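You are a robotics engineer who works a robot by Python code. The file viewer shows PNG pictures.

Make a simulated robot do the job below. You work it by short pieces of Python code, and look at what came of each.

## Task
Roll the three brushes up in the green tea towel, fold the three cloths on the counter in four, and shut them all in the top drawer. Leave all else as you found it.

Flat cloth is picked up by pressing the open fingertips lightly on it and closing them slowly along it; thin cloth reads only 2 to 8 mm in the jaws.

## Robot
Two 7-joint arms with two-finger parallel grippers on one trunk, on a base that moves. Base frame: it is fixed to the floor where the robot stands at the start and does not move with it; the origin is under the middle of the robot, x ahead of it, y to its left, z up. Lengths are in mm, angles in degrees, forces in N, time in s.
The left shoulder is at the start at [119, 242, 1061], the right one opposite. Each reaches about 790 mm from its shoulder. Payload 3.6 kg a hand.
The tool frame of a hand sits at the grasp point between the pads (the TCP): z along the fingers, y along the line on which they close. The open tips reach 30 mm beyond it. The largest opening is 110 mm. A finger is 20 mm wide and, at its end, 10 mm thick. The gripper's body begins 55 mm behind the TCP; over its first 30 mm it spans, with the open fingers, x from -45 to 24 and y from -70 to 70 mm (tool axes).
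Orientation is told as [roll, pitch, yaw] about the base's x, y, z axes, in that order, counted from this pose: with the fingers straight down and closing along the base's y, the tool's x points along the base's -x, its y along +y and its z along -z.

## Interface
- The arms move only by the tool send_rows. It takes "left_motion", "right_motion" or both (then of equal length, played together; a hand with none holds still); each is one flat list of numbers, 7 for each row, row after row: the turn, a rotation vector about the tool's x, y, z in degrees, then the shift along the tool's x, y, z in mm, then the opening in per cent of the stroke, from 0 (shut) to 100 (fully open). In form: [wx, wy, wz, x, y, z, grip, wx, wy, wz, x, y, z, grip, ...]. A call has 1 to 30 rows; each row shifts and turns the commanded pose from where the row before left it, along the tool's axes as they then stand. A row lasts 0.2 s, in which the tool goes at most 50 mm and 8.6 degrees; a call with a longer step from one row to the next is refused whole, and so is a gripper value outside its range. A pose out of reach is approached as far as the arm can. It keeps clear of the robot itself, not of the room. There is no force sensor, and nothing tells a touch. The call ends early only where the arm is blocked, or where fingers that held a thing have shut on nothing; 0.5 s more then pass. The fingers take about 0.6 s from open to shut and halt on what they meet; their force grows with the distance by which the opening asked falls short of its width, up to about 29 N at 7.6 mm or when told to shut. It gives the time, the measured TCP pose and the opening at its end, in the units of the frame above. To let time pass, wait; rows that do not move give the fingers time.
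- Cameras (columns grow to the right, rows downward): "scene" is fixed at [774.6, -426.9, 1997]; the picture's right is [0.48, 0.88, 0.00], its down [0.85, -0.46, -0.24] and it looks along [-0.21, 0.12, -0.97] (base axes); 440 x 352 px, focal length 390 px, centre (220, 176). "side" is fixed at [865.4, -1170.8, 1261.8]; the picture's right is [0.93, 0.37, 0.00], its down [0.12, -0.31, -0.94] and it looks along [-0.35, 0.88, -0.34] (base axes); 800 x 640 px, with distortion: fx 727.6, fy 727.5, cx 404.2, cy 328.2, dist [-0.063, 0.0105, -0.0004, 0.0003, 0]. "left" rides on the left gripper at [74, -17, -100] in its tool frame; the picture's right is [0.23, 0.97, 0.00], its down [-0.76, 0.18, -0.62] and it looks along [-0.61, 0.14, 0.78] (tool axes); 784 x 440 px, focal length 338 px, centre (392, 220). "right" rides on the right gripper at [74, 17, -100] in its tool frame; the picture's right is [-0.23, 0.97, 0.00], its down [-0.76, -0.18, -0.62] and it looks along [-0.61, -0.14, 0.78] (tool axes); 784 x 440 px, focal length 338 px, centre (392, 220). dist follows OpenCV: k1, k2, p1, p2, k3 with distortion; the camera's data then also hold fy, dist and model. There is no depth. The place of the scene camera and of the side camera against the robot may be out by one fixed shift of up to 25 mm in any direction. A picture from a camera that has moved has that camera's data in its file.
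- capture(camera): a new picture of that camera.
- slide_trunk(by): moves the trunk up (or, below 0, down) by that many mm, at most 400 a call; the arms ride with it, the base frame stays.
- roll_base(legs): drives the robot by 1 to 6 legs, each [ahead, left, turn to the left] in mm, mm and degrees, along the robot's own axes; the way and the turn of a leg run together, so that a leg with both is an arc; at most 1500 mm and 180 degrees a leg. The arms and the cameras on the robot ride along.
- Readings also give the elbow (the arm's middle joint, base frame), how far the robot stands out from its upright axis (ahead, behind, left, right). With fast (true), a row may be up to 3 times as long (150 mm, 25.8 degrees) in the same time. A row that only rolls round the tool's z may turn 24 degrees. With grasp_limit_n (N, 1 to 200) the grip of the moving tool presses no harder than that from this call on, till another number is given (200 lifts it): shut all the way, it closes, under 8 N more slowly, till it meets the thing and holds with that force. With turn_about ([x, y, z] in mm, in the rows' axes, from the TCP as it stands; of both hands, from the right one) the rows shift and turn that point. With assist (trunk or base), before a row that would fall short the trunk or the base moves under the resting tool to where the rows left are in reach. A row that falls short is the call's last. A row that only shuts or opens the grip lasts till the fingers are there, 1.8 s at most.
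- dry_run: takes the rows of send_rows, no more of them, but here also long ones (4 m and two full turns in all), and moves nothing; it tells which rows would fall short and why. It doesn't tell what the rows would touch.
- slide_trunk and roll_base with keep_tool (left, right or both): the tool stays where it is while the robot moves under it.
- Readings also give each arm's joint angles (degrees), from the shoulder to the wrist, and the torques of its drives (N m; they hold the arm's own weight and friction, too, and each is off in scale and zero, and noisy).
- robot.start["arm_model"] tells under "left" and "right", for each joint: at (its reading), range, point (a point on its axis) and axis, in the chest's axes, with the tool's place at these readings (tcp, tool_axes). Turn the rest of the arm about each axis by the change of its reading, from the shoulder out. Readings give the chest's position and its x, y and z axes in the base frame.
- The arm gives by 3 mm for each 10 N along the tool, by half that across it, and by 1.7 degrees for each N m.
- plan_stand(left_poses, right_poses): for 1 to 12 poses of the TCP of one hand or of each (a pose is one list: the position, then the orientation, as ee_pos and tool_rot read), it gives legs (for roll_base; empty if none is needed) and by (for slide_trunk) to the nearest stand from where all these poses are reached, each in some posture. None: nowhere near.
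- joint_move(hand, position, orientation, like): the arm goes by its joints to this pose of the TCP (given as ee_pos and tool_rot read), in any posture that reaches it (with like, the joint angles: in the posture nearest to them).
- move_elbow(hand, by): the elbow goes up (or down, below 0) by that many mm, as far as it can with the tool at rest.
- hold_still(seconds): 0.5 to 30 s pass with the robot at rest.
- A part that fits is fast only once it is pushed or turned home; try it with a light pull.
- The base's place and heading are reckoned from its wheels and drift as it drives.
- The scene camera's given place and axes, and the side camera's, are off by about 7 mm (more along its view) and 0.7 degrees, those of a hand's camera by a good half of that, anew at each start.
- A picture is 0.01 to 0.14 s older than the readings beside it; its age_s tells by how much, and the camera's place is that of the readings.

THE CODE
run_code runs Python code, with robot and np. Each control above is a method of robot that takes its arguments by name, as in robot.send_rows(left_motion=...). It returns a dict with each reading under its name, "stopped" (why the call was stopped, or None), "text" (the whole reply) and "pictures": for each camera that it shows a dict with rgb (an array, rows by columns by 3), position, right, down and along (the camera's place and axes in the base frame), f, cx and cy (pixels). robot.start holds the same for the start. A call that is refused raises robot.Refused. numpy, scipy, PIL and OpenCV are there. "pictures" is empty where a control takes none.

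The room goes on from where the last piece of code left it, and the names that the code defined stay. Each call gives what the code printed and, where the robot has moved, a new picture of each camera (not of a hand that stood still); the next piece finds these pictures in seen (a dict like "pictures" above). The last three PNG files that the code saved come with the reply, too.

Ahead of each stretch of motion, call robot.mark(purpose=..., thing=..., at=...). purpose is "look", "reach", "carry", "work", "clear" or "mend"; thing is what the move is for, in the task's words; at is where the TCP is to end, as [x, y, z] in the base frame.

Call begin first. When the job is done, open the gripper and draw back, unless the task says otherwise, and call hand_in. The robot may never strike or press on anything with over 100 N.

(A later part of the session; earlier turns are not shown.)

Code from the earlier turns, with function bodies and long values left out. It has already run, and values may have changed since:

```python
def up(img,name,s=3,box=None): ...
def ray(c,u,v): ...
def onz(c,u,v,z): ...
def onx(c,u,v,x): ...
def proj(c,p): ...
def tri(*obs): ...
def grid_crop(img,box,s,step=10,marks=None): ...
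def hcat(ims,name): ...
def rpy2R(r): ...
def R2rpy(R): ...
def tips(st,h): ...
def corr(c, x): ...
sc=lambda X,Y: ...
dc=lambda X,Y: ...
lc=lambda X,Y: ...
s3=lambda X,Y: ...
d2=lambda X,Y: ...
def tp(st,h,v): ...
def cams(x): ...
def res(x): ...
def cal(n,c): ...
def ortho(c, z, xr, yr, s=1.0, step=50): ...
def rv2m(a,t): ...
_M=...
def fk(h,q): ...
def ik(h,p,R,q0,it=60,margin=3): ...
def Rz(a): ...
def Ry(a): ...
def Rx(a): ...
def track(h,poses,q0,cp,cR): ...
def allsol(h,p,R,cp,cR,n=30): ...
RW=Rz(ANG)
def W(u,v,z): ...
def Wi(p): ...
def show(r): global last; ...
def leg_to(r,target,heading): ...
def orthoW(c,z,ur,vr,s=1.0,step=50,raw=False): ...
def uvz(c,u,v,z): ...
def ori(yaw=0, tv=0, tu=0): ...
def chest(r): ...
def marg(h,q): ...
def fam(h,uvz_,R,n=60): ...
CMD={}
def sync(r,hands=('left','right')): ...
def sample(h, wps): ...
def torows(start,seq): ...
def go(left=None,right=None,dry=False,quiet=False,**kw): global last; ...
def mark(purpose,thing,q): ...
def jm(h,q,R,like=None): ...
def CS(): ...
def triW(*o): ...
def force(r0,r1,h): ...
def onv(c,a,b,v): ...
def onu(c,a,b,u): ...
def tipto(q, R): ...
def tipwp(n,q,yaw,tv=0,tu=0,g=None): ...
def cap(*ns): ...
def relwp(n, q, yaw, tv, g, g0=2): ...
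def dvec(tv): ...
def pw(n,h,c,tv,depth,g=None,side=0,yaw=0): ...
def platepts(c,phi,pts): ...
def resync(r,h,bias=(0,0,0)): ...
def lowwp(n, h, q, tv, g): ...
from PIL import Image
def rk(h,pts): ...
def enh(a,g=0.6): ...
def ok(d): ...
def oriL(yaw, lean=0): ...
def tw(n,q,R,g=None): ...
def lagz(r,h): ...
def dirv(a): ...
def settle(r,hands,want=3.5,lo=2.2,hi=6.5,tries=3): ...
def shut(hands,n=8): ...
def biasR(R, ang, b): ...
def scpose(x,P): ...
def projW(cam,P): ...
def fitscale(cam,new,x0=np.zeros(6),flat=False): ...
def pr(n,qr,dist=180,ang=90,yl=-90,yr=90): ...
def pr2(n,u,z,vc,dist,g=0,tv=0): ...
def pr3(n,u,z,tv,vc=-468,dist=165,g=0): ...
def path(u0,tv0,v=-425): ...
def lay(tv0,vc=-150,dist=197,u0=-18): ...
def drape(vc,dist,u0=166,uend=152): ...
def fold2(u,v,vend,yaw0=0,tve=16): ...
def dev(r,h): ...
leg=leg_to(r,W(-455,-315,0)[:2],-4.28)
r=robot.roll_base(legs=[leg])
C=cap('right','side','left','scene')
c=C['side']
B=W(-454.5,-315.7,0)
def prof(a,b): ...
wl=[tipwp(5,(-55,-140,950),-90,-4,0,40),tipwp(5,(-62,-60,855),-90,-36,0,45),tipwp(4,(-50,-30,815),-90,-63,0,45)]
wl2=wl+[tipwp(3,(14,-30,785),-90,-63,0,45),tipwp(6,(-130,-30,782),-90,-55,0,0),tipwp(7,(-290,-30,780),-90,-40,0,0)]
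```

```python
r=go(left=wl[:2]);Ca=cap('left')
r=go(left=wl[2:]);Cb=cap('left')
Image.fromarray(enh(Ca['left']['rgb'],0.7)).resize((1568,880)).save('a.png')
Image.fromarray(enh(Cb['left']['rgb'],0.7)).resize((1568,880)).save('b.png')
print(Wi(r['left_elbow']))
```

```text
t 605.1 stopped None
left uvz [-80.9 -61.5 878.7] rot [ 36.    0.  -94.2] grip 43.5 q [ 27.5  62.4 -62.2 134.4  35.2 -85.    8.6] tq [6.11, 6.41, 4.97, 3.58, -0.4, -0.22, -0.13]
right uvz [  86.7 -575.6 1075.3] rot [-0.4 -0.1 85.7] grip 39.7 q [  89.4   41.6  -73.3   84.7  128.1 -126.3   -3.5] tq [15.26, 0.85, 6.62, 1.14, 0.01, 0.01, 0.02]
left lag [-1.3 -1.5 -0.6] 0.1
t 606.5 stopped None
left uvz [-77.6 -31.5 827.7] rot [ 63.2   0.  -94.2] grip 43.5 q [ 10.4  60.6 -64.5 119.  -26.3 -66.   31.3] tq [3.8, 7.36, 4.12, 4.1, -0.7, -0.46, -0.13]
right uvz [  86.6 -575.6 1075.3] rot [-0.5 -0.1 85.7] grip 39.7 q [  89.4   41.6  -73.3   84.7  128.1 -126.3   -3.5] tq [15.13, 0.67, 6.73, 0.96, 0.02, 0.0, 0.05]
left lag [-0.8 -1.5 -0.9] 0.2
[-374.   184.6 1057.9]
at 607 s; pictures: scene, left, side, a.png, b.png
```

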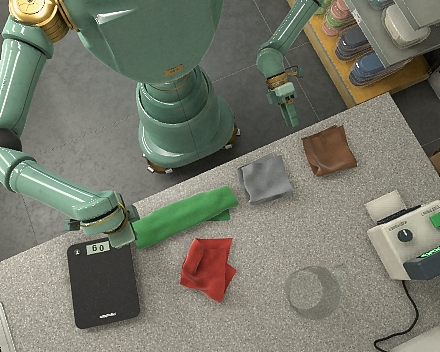

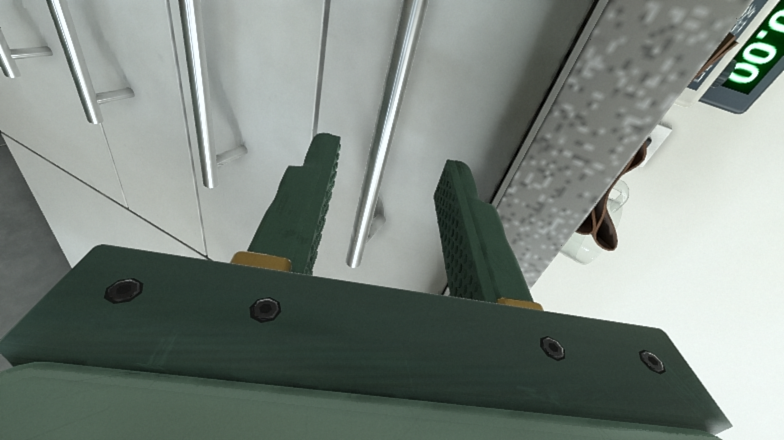

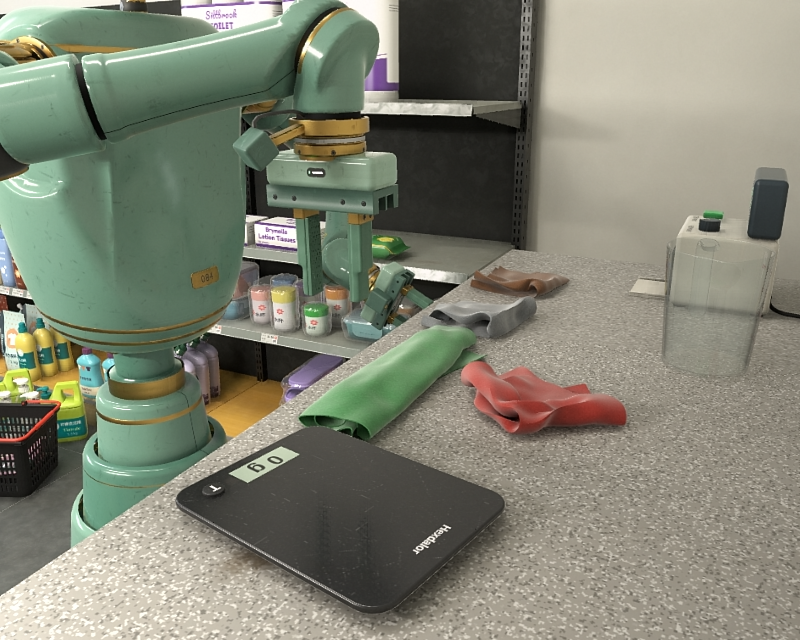

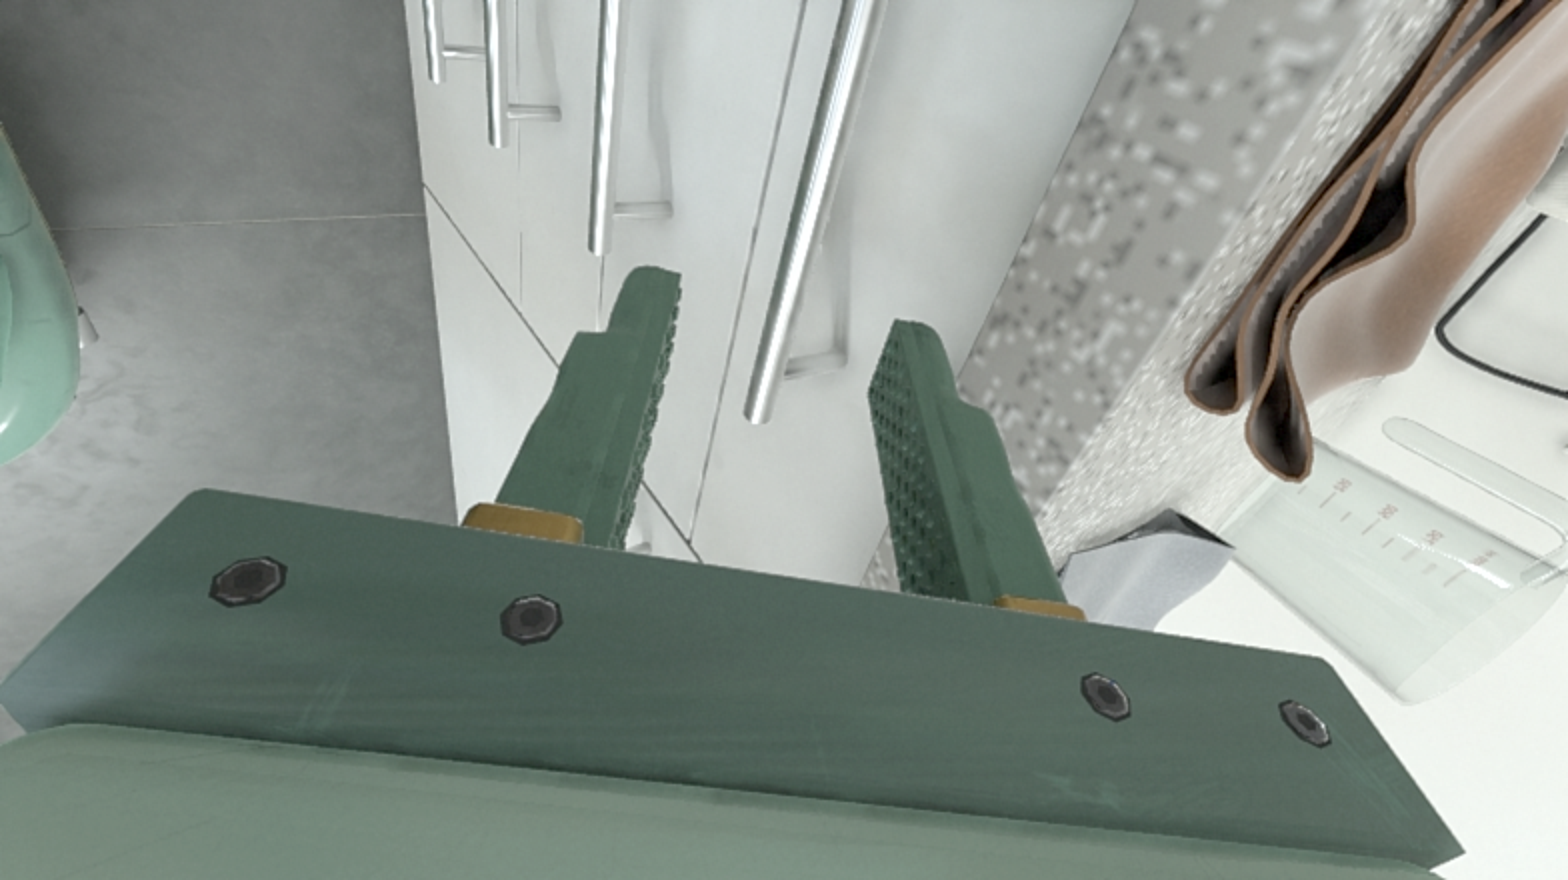

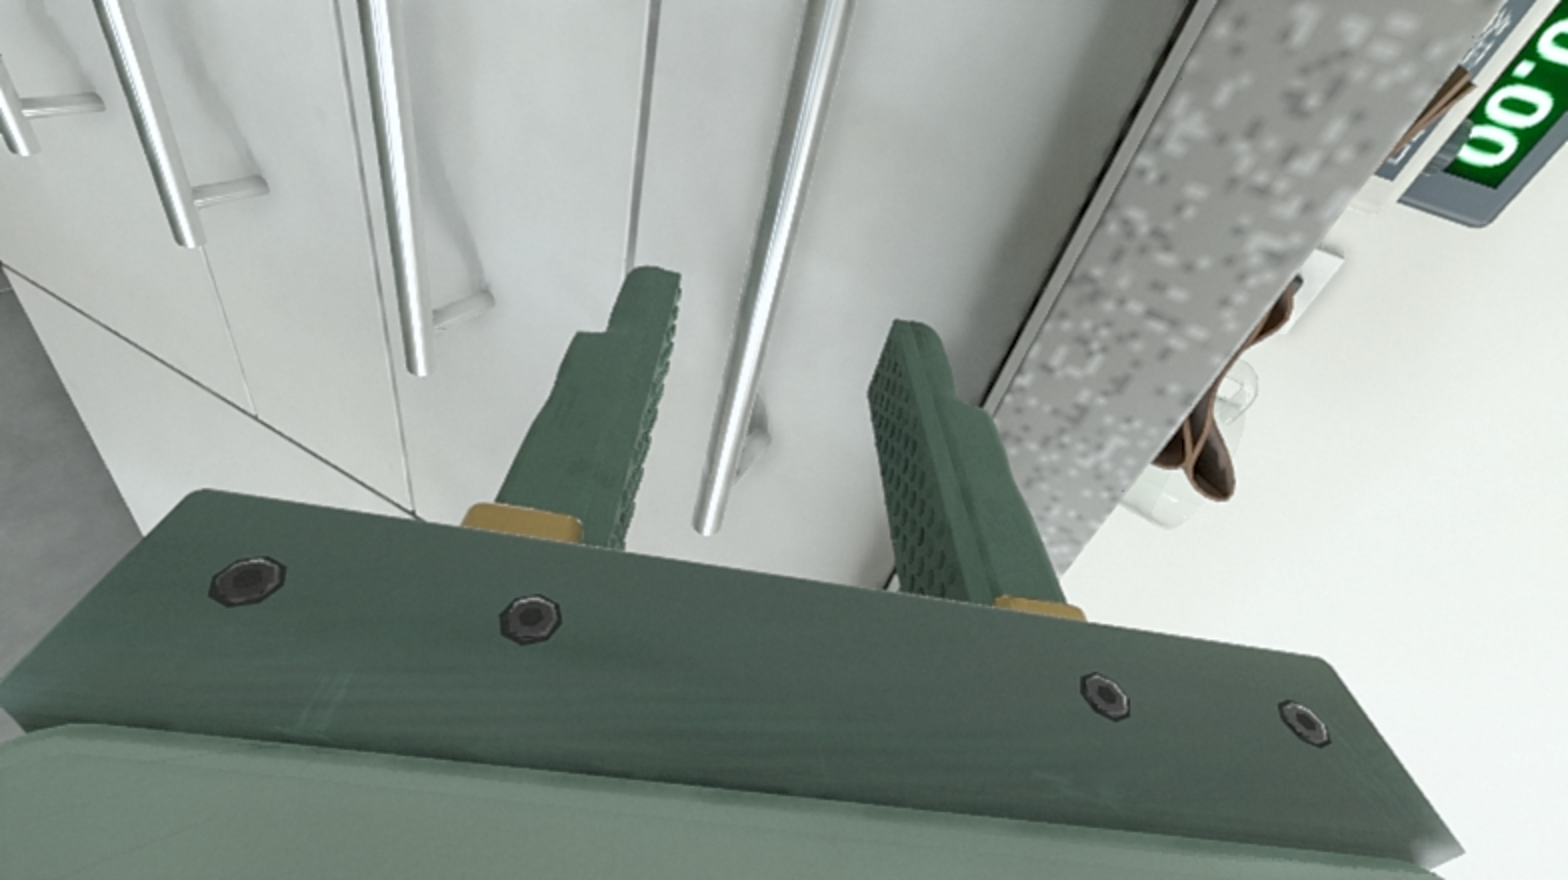

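```python
a,b=Ca['left'],Cb['left']
print(triW((a,379,209),(b,353,265)),triW((a,422,179),(b,382,219)),triW((a,299,126),(b,210,186)),triW((a,335,104),(b,245,149)))
# bar as a line: planes through each camera
def plane(c,p,q):
    o,d1=ray(c,*p);_,d2=ray(c,*q);n=np.cross(d1,d2);return RW.T@n/np.linalg.norm(n),Wi(o)
def line2(pa,pb,v):
    (n1,o1),(n2,o2)=pa,pb;A=np.array([[n1[0],n1[2]],[n2[0],n2[2]]]);bb=np.array([n1@o1-n1[1]*v,n2@o2-n2[1]*v]);return np.linalg.solve(A,bb)
pa=plane(a,(379,209),(429,0));pb=plane(b,(353,265),(414.5,0))
for v in(-140,-80,-30,20):print(v,line2(pa,pb,v))
# counter lower edge
pa=plane(a,(568,0),(480,185));pb=plane(b,(608,0),(497,208))
print(line2(pa,pb,-30))
print(np.linalg.norm(onv(b,402.5,0,0)-onv(b,426.5,0,0)),onv(b,414.5,0,0))
```

```text
(array([  -1.8, -154. ,  787.9]), [1.0, 1.0]) (array([  37.5, -132.6,  787.6]), [0.7, 0.7]) (array([  -3.1, -154.2,  641.6]), [0.0, 0.0]) (array([  34. , -130.2,  645. ]), [0.2, 0.2])
-140 [ -0.5 787. ]
-80 [ -2.7 788. ]
-30 [ -4.6 788.9]
20 [ -6.5 789.7]
[ -2.8 862.8]
75.53256079666072 [237.1   0.  690.4]
at 607 s; pictures: none, as the robot has not moved
```

```python
resync(r,'left');resync(r,'right')
R=ori(-90,-63);fd=RW.T@R@np.array([0,0,1.])
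def hb(n,u,tv=-63,g=0,v=-30,z=788.5):
    R=ori(-90,tv);fd=RW.T@R@np.array([0,0,1.]);return tw(n,np.array([u,v,z])+19*fd,R,g)
wl=[hb(4,-4,g=34),(3,None,None,0),(1,None,None,0)]
d=go(left=wl+[hb(4,-44),hb(12,-300)],dry=True)
r=go(left=wl)
if 6<r['left_grip_width']<16:
    mark('work','top drawer',(-310,-30,793))
    r=go(left=[hb(4,-44)])
C=cap('left');Image.fromarray(enh(C['left']['rgb'],0.7)).save('a.png')
```

```text
left rows 24 max turn 0.1 max step 26.8
every row is in reach
t 608.9 stopped None
left uvz [-14.  -29.3 794.3] rot [ 63.    0.2 -94.2] grip 11.6 q [ 18.3  52.9 -64.3 104.3 -25.6 -55.9  27. ] tq [5.06, 6.79, 4.12, 3.55, -0.43, -0.22, -0.16]
right uvz [  86.4 -575.6 1075.4] rot [-0.5 -0.1 85.7] grip 39.7 q [  89.4   41.6  -73.3   84.7  128.1 -126.3   -3.5] tq [15.28, 0.88, 6.6, 0.92, 0.0, 0.02, 0.02]
left lag [-0.1  0.7  0.8] 0.2
t 610.0 stopped None
left uvz [-52.8 -29.7 794.8] rot [ 63.2   0.3 -94.2] grip 11.9 q [ 12.1  55.3 -63.6 109.2 -29.6 -59.8  30.7] tq [3.69, 7.61, 3.36, 3.34, -0.37, -0.29, -0.09]
right uvz [  87.  -575.4 1075.1] rot [-0.4 -0.1 85.7] grip 39.7 q [  89.4   41.6  -73.3   84.7  128.1 -126.3   -3.5] tq [14.99, 0.98, 6.68, 0.68, -0.03, -0.02, 0.02]
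left lag [1.  0.3 1.3] 0.4
at 610 s; pictures: scene, left, side, a.png
```

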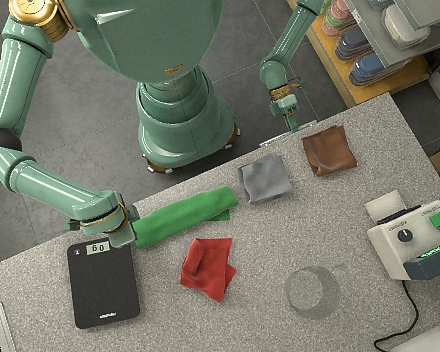

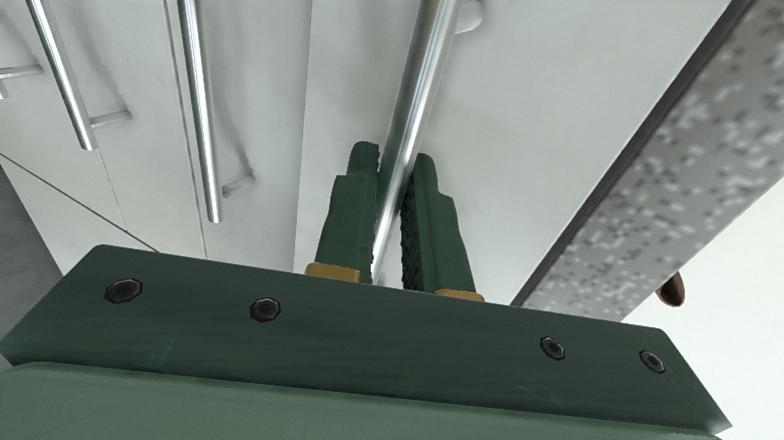

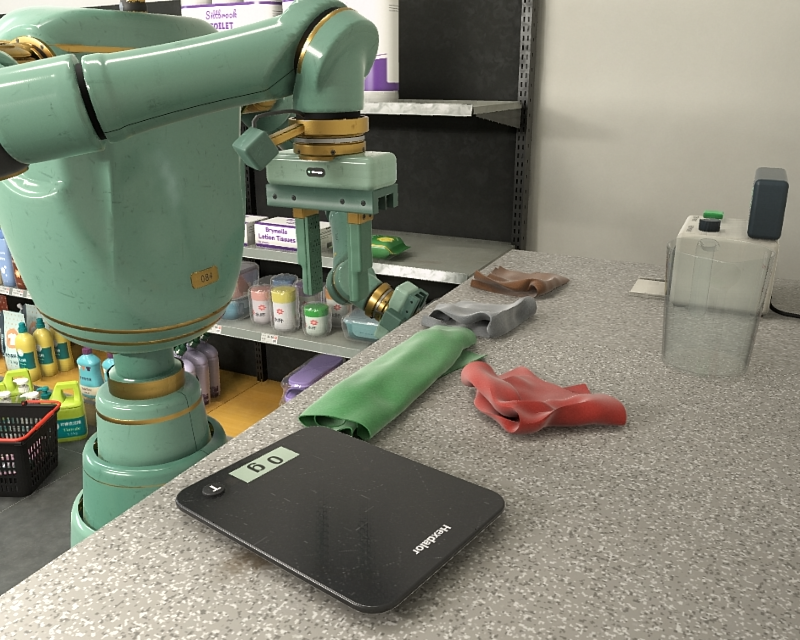

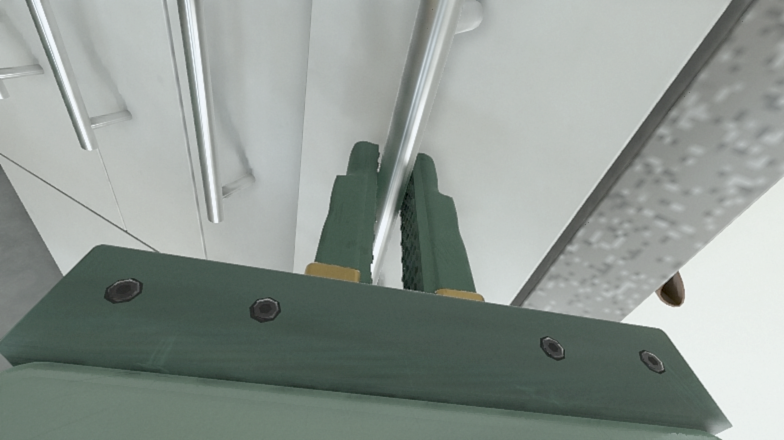

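```python
r=go(left=[hb(9,-244)])
C=cap('left','scene','side','right')
hcat([orthoW(C['scene'],740,(-350,100),(-400,300),1.3,50),grid_crop(enh(C['side']['rgb'],0.8),(140,280,460,460),2.6,50)],'a.png')
print(Wi(r['left_elbow']),r['chest position'])
```

```text
t 612.2 stopped None
left uvz [-252.7  -31.5  797.3] rot [ 63.3   0.2 -94.4] grip 11.9 q [-14.2  62.1 -70.3 119.5 -50.7 -82.4  52.7] tq [-3.05, 9.97, -0.42, 0.58, 1.02, -0.21, 0.04]
right uvz [  86.5 -576.5 1075.3] rot [-0.5 -0.2 85.7] grip 39.7 q [  89.5   41.6  -73.3   84.7  128.2 -126.4   -3.4] tq [15.08, 0.97, 6.84, 1.11, -0.07, 0.05, 0.02]
left lag [ 1.2 -1.5  3.8] 0.4
[-449.6  189.  1069.3] [84.5, -284.6, 1234.3]
at 612 s; pictures: scene, left, side, a.png
```

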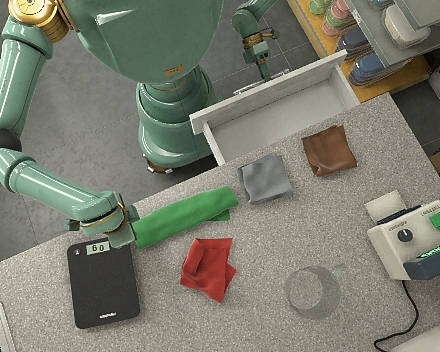

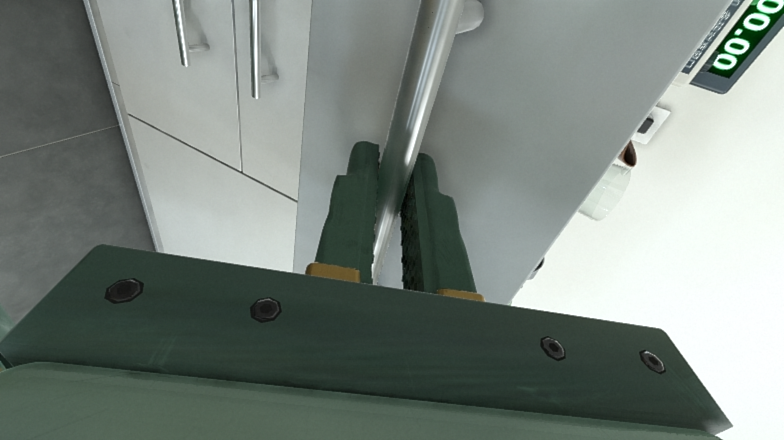

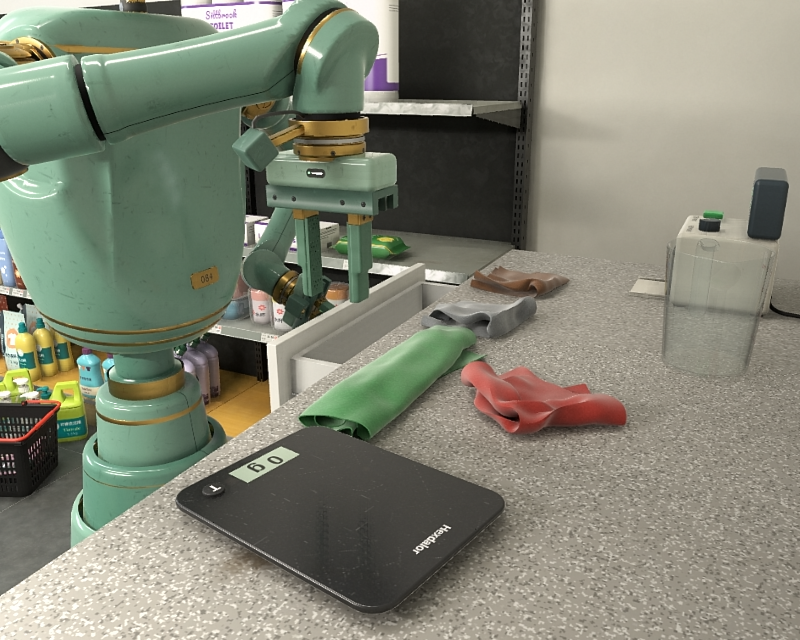

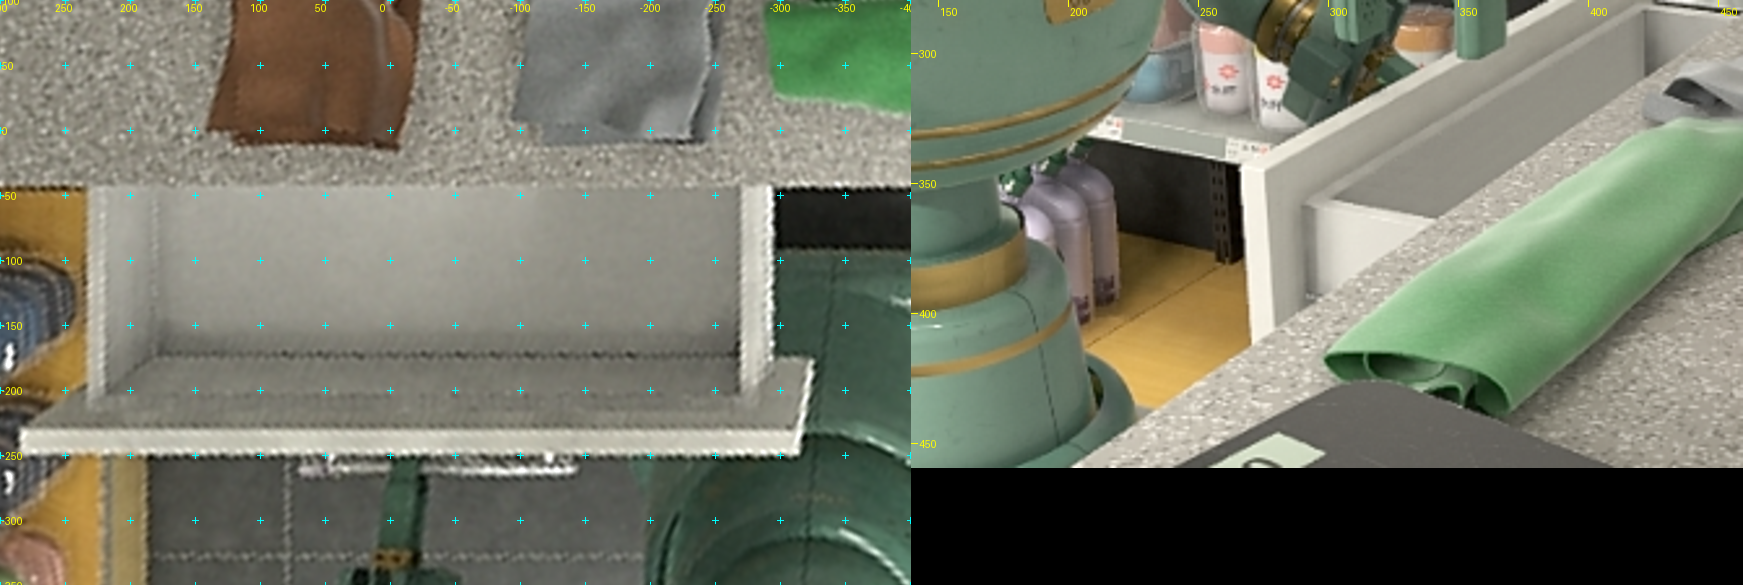

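```python
wl=[hb(5,-319,z=792.5)]
d=go(left=wl,dry=True)
if ok(d):
    r=go(left=wl)
    C=cap('left','scene','side','right')
    hcat([grid_crop(enh(C['scene']['rgb'],0.8),(160,20,370,180),4,10),grid_crop(enh(C['side']['rgb'],0.8),(170,250,450,440),3,20)],'a.png')
```

```text
left rows 5 max turn 0.0 max step 20.1
every row is in reach
t 613.5 stopped None
left uvz [-327.5  -32.3  798.4] rot [ 62.8   0.1 -94.6] grip 11.9 q [-24.   61.1 -72.6 117.1 -58.  -90.4  60.1] tq [-3.92, 10.8, 0.38, 2.26, 0.13, -2.09, 0.02]
right uvz [  86.8 -576.3 1075.3] rot [-0.4 -0.2 85.7] grip 39.7 q [  89.5   41.6  -73.3   84.7  128.2 -126.4   -3.4] tq [15.37, 0.97, 6.86, 0.87, -0.04, 0.02, 0.03]
left lag [ 1.3 -2.3  0.9] 0.4
at 614 s; pictures: scene, left, side, a.png
```

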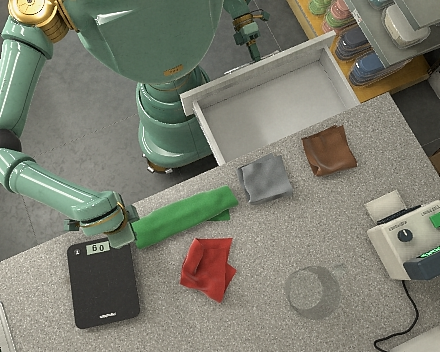

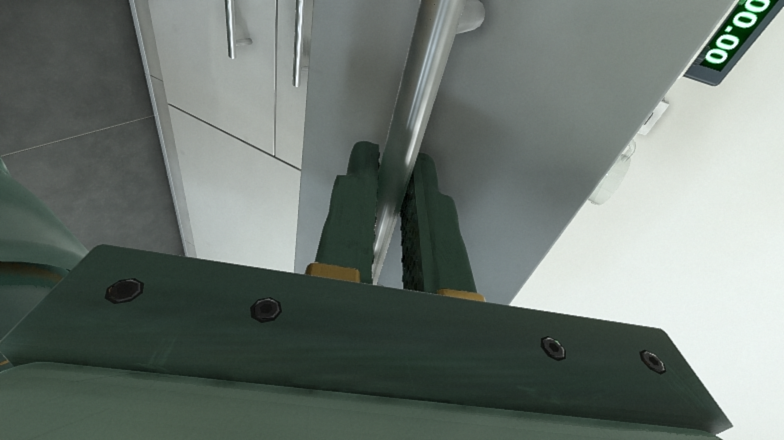

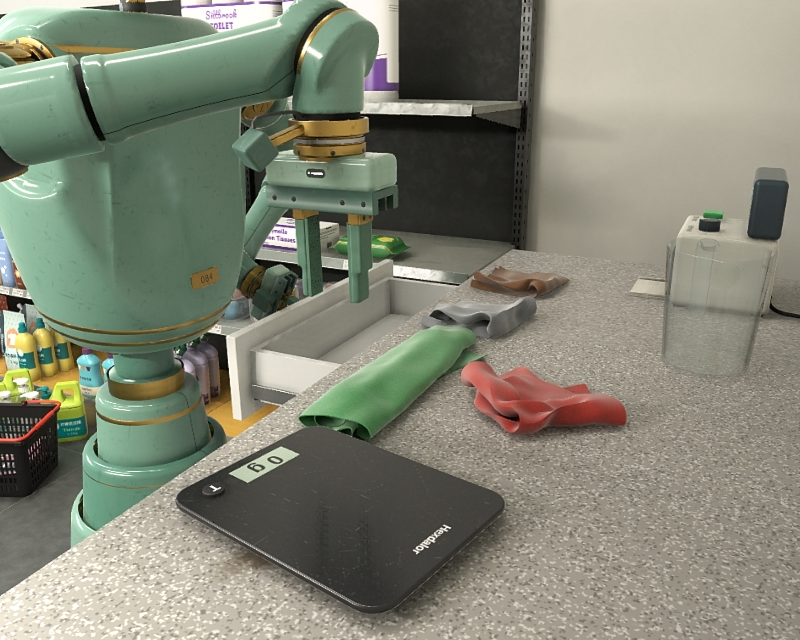

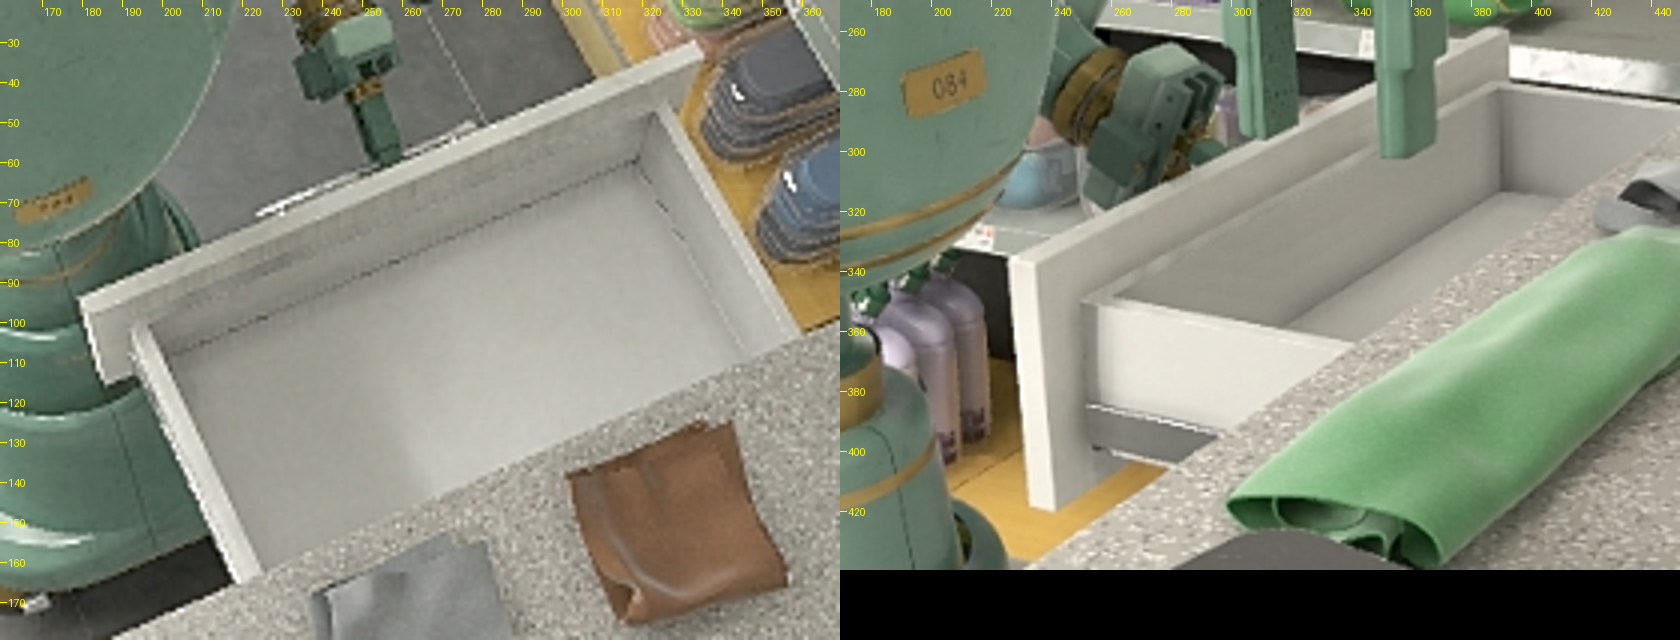

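```python
s,d_=C['scene'],C['side']
for nm,p,q in [('floor FL',(318.8,59.5),(389.3,313)),('top FL',(323,47.3),(389,281)),('top FR',(197,99.8),(260.5,348)),('front top R in',(180.8,98),(234,337)),('front top L in',(335,33),(392,259)),('front bottom R in',(185.5,115),(241,419.5))]:
    print(nm,triW((s,*p),(d_,*q)))
print(uvz(s,200,108.3,738),uvz(s,344,107,738))
```

```text
floor FL (array([-243.5,  174.8,  756.3]), [1.7, 1.7])
top FL (array([-245.1,  174.9,  827.2]), [0.0, 0.0])
top FR (array([-244.6, -275.7,  832.9]), [0.6, 0.6])
front top R in (array([-256.5, -322.5,  865. ]), [0.6, 0.6])
front top L in (array([-257.5,  214.8,  864.4]), [0.1, 0.1])
front bottom R in (array([-258.3, -322.4,  725.8]), [0.9, 0.9])
[-255.6 -268.7  738. ] [-54.7 177.9 738. ]
at 614 s; pictures: none, as the robot has not moved
```

```python
mark('clear','top drawer',(-360,40,900))
R63=ori(-90,-63)
wl=[hb(2,-319,z=792.5,g=34),tw(2,(-338,-28,802),R63,36),tipwp(4,(-325,60,890),-90,-62,0,40),tipwp(3,(-250,105,930),-90,-58,0,50),tipwp(5,(-100,70,945),-90,-36,0,65),tipwp(5,(20,-70,1000),-90,-8,0,80),tipwp(7,(85,-315,1010),-90,0,0,88)]
d=go(left=wl,dry=True)
```

```text
left rows 28 max turn 5.6 max step 44.8
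left hand would fall short: row 13, 14, 15, 16, 17, 18, 19, 20, 21, 22, 23, 24, 25, 26, 27, 28 (row 13: joint 4 at its end (1 is at the shoulder); short by 29.0 mm and 4.0 degrees; another posture of the arm reaches the last pose; with assist the robot looks for a place from which the rows are in reach)
at 614 s; pictures: scene, side
```

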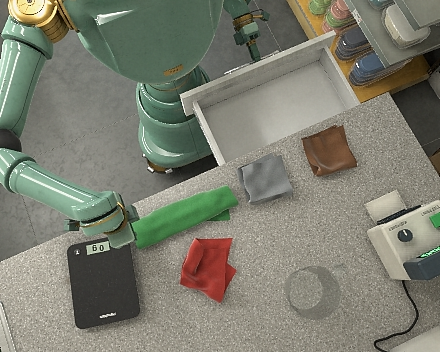

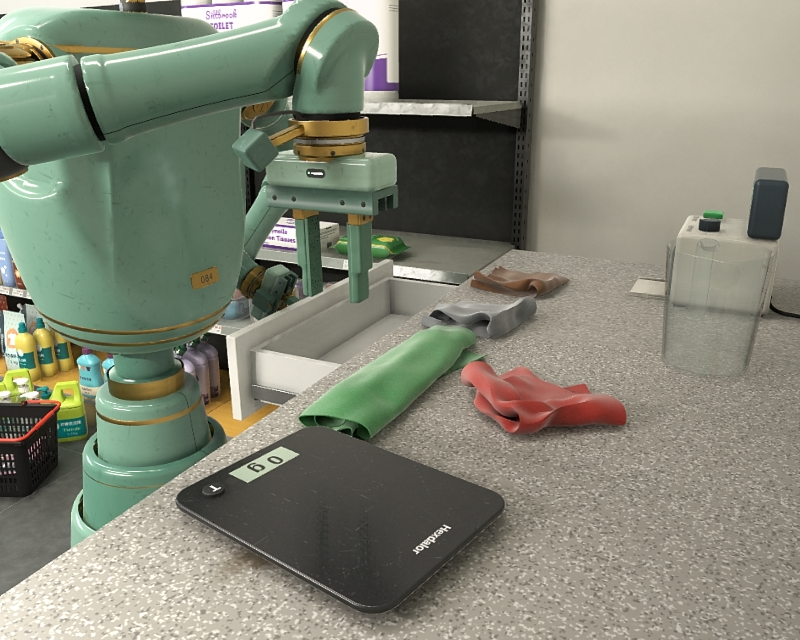

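```python
def wd(h,w,sh):
    return [round(np.linalg.norm(Wi(p-R@np.array([0,0,190.]))-sh)) for p,R,g in sample(h,w)]
shL=np.array([-392,-74,1234.])
wl=[hb(2,-319,z=792.5,g=34),tw(2,(-338,-26,802),R63,36),tipwp(4,(-325,110,885),-90,-60,0,40),tipwp(3,(-245,175,925),-90,-50,0,50),tipwp(5,(-90,130,940),-90,-24,0,65),tipwp(6,(25,-60,990),-90,-4,0,80),tipwp(7,(85,-315,1010),-90,0,0,88)]
print(wd('left',wl,shL))
d=go(left=wl,dry=True)
```

```text
[369, 369, 368, 364, 349, 335, 328, 326, 315, 307, 301, 287, 281, 283, 293, 309, 317, 326, 340, 357, 379, 403, 416, 434, 455, 479, 502, 521, 534]
left rows 29 max turn 5.2 max step 47.3
left hand would fall short: row 25, 26, 27, 28, 29 (row 25: joint 1, 2 at its end (1 is at the shoulder); short by 45.0 mm and 1.0 degrees; another posture of the arm reaches the last pose; with assist the robot looks for a place from which the rows are in reach)
at 614 s; pictures: scene, side
```

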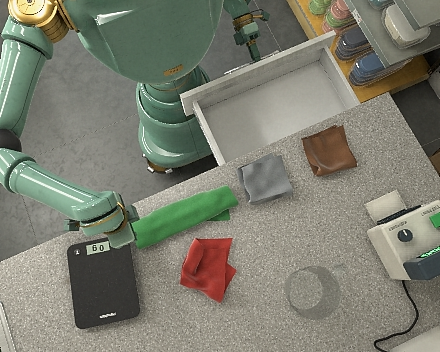

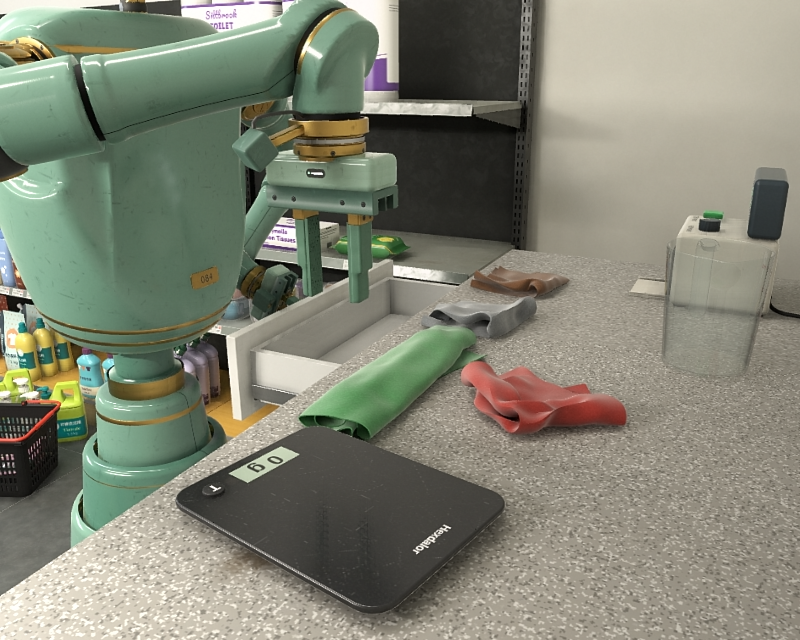

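```python
print(_M['left']['rg'])
base=wl[:4]
for nm,ext in [('A',[tipwp(5,(-90,130,930),-90,-24,0,65),tipwp(4,(20,40,965),-90,-6,0,80),tipwp(9,(85,-315,990),-90,0,0,88)]),
               ('B',[tipwp(5,(-80,150,940),-90,-24,0,65),tipwp(4,(70,70,975),-90,-6,0,80),tipwp(9,(85,-315,990),-90,0,0,88)]),
               ('C',[tipwp(5,(-90,130,940),-90,-24,0,65),tipwp(6,(25,-60,990),-90,-4,0,80),tipwp(3,(60,-170,1000),-90,0,0,88)])]:
    print(nm);d=go(left=base+ext,dry=True)
```

```text
[[ -66.  170.]
 [ -23.  147.]
 [-147.  147.]
 [   2.  144.]
 [-164.  164.]
 [-164.  164.]
 [-172.  172.]]
A
left rows 29 max turn 5.2 max step 50.0
left hand would fall short: row 24, 25, 26, 27, 28, 29 (row 24: joint 1, 2 at its end (1 is at the shoulder); short by 6.0 mm and 0.0 degrees; another posture of the arm reaches the last pose; with assist the robot looks for a place from which the rows are in reach)
B
left rows 29 max turn 5.2 max step 53.6
left hand would fall short: row 24, 25, 26, 27, 28, 29 (row 24: joint 1, 2 at its end (1 is at the shoulder); short by 6.0 mm and 0.0 degrees; another posture of the arm reaches the last pose; with assist the robot looks for a place from which the rows are in reach)
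C
left rows 25 max turn 5.2 max step 47.3
left hand would fall short: row 24, 25 (row 24: joint 1, 2 at its end (1 is at the shoulder); short by 8.0 mm and 0.0 degrees; another posture of the arm reaches the last pose; with assist the robot looks for a place from which the rows are in reach)
at 614 s; pictures: scene, side
```

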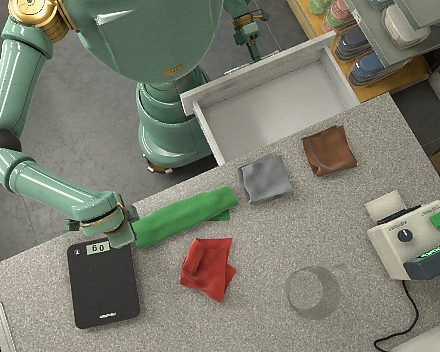

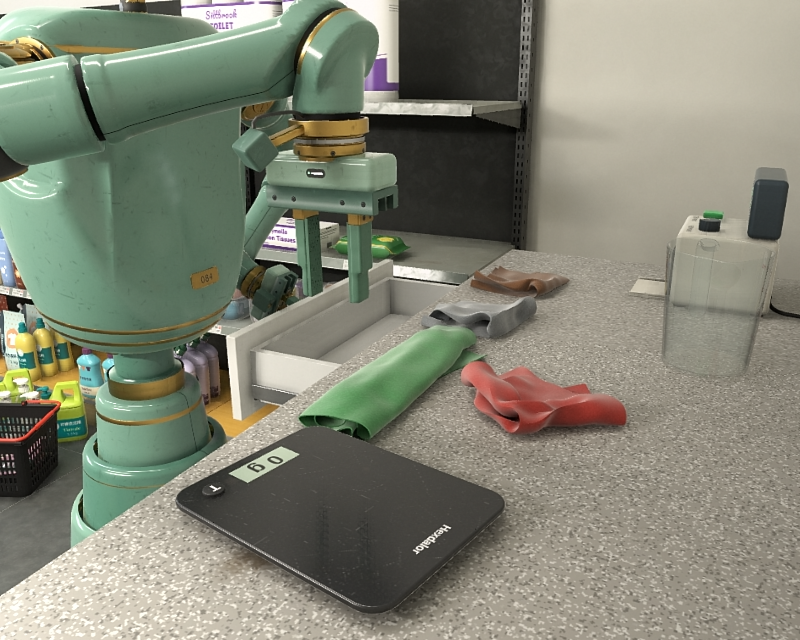

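```python
r=go(left=[hb(2,-319,z=792.5,g=34),tw(2,(-338,-28,803),R63,36)])
r=robot.slide_trunk(by=50);show(r);print(r['chest position'],r['stopped'])
resync(r,'left');resync(r,'right')
shL=np.array([-392,-74,1284.])
wl=[tipwp(2,(-328,-10,905),-90,-68,0,40),tipwp(3,(-235,0,932),-90,-70,0,50),tipwp(4,(-80,-10,945),-90,-56,0,60),tipwp(5,(20,-90,975),-90,-22,0,75),tipwp(6,(85,-315,1000),-90,0,0,88)]
print(wd('left',wl,shL))
d=go(left=wl,dry=True)
```

```text
t 615.6 stopped None
left uvz [-364.3  -27.4  817.7] rot [ 62.7   0.1 -94.3] grip 36.7 q [-30.1  62.6 -73.3 118.7 -60.4 -96.2  63.5] tq [-4.11, 5.86, -1.25, 3.15, -0.6, -0.66, -0.16]
right uvz [  86.3 -575.2 1075.5] rot [-0.5 -0.1 85.7] grip 39.7 q [  89.5   41.6  -73.3   84.7  128.2 -126.4   -3.4] tq [15.11, 0.86, 6.82, 1.06, 0.03, -0.01, 0.0]
left lag [0.5 0.6 1.1] 0.3
t 616.8 stopped None
left uvz [-363.6  -26.8  867.4] rot [ 63.   -0.2 -94.2] grip 36.7 q [-49.3  57.6 -49.2 118.9 -71.4 -80.1  57.4] tq [-5.82, 4.79, -1.42, 3.69, -0.54, -0.73, -0.24]
right uvz [  86.3 -574.9 1124.8] rot [-0.4 -0.1 85.6] grip 39.7 q [  91.9   40.4  -80.4   80.7  127.7 -120.2   -8.9] tq [16.1, 0.43, 7.06, 0.32, 0.16, -0.09, 0.06]
[72.4, -282.9, 1285.2] None
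[350, 334, 319, 303, 291, 271, 259, 256, 260, 261, 270, 289, 315, 346, 373, 405, 441, 479, 513, 538]
left rows 20 max turn 6.8 max step 49.7
every row is in reach
at 617 s; pictures: scene, right, left, side
```

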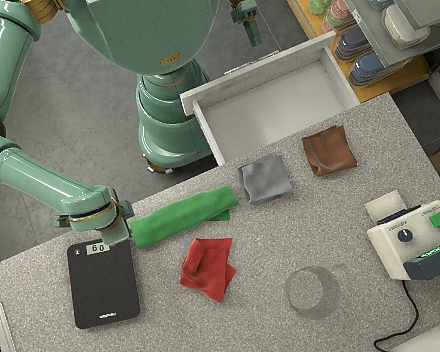

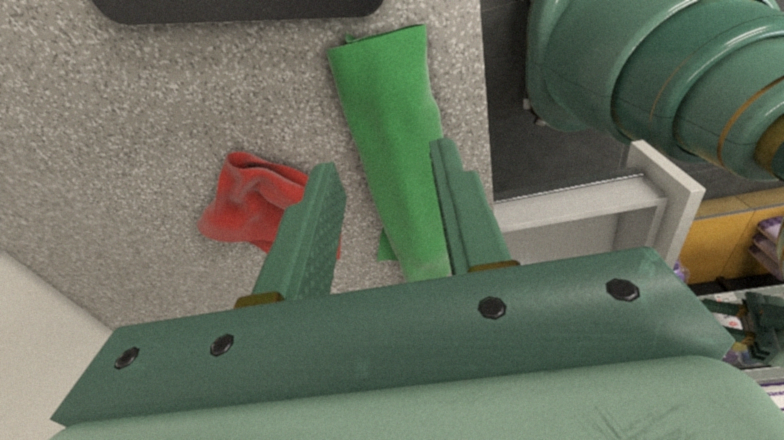

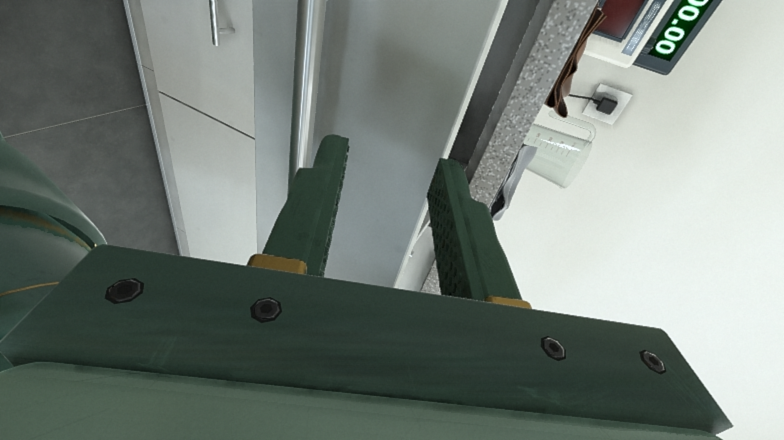

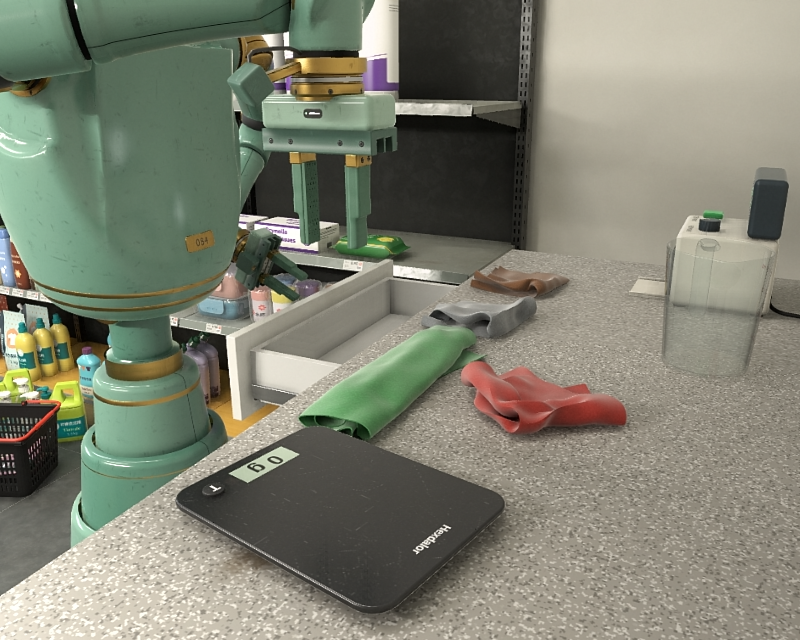

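```python
mark('reach','green tea towel roll',(88,-330,940))
wl=[tipwp(2,(-328,-10,905),-90,-68,0,40),tipwp(3,(-235,0,932),-90,-70,0,50),tipwp(5,(-80,-10,945),-90,-56,0,60),tipwp(5,(20,-90,975),-90,-22,0,75),tipwp(7,(85,-322,995),-90,0,0,92)]
wr=[(12,None,None,None),tipwp(10,(90,-570,1000),90,0,0,92)]
d=go(left=wl,right=wr,dry=True)
if ok(d):
    r=go(left=wl,right=wr)
    C=cap('left','scene','side','right')
    hcat([orthoW(C['left'],925,(0,200),(-420,-240),4,20),orthoW(C['right'],928,(0,200),(-660,-480),4,20)],'a.png')
```

```text
left rows 22 max turn 6.8 max step 43.3
right rows 22 max turn 0.0 max step 12.7
every row is in reach
t 621.7 stopped None
left uvz [  84.  -323.8 1023.3] rot [ -0.3   0.2 -94.5] grip 92.6 q [  69.3   -6.   -54.    55.    93.6 -129.9    4.2] tq [15.4, -2.13, 4.18, 3.95, -0.09, 0.04, -0.09]
right uvz [  90.2 -570.1 1030.7] rot [ 0.   0.1 85.8] grip 91.5 q [  80.7   38.5  -79.2   78.1  114.4 -109.5  -15.9] tq [16.02, 1.85, 6.48, 1.88, 0.03, -0.03, 0.05]
left lag [-1.  -1.8 -1.7] 0.4
right lag [ 0.2 -0.1  0.7] 0.1
at 622 s; pictures: scene, right, left, side, a.png
```

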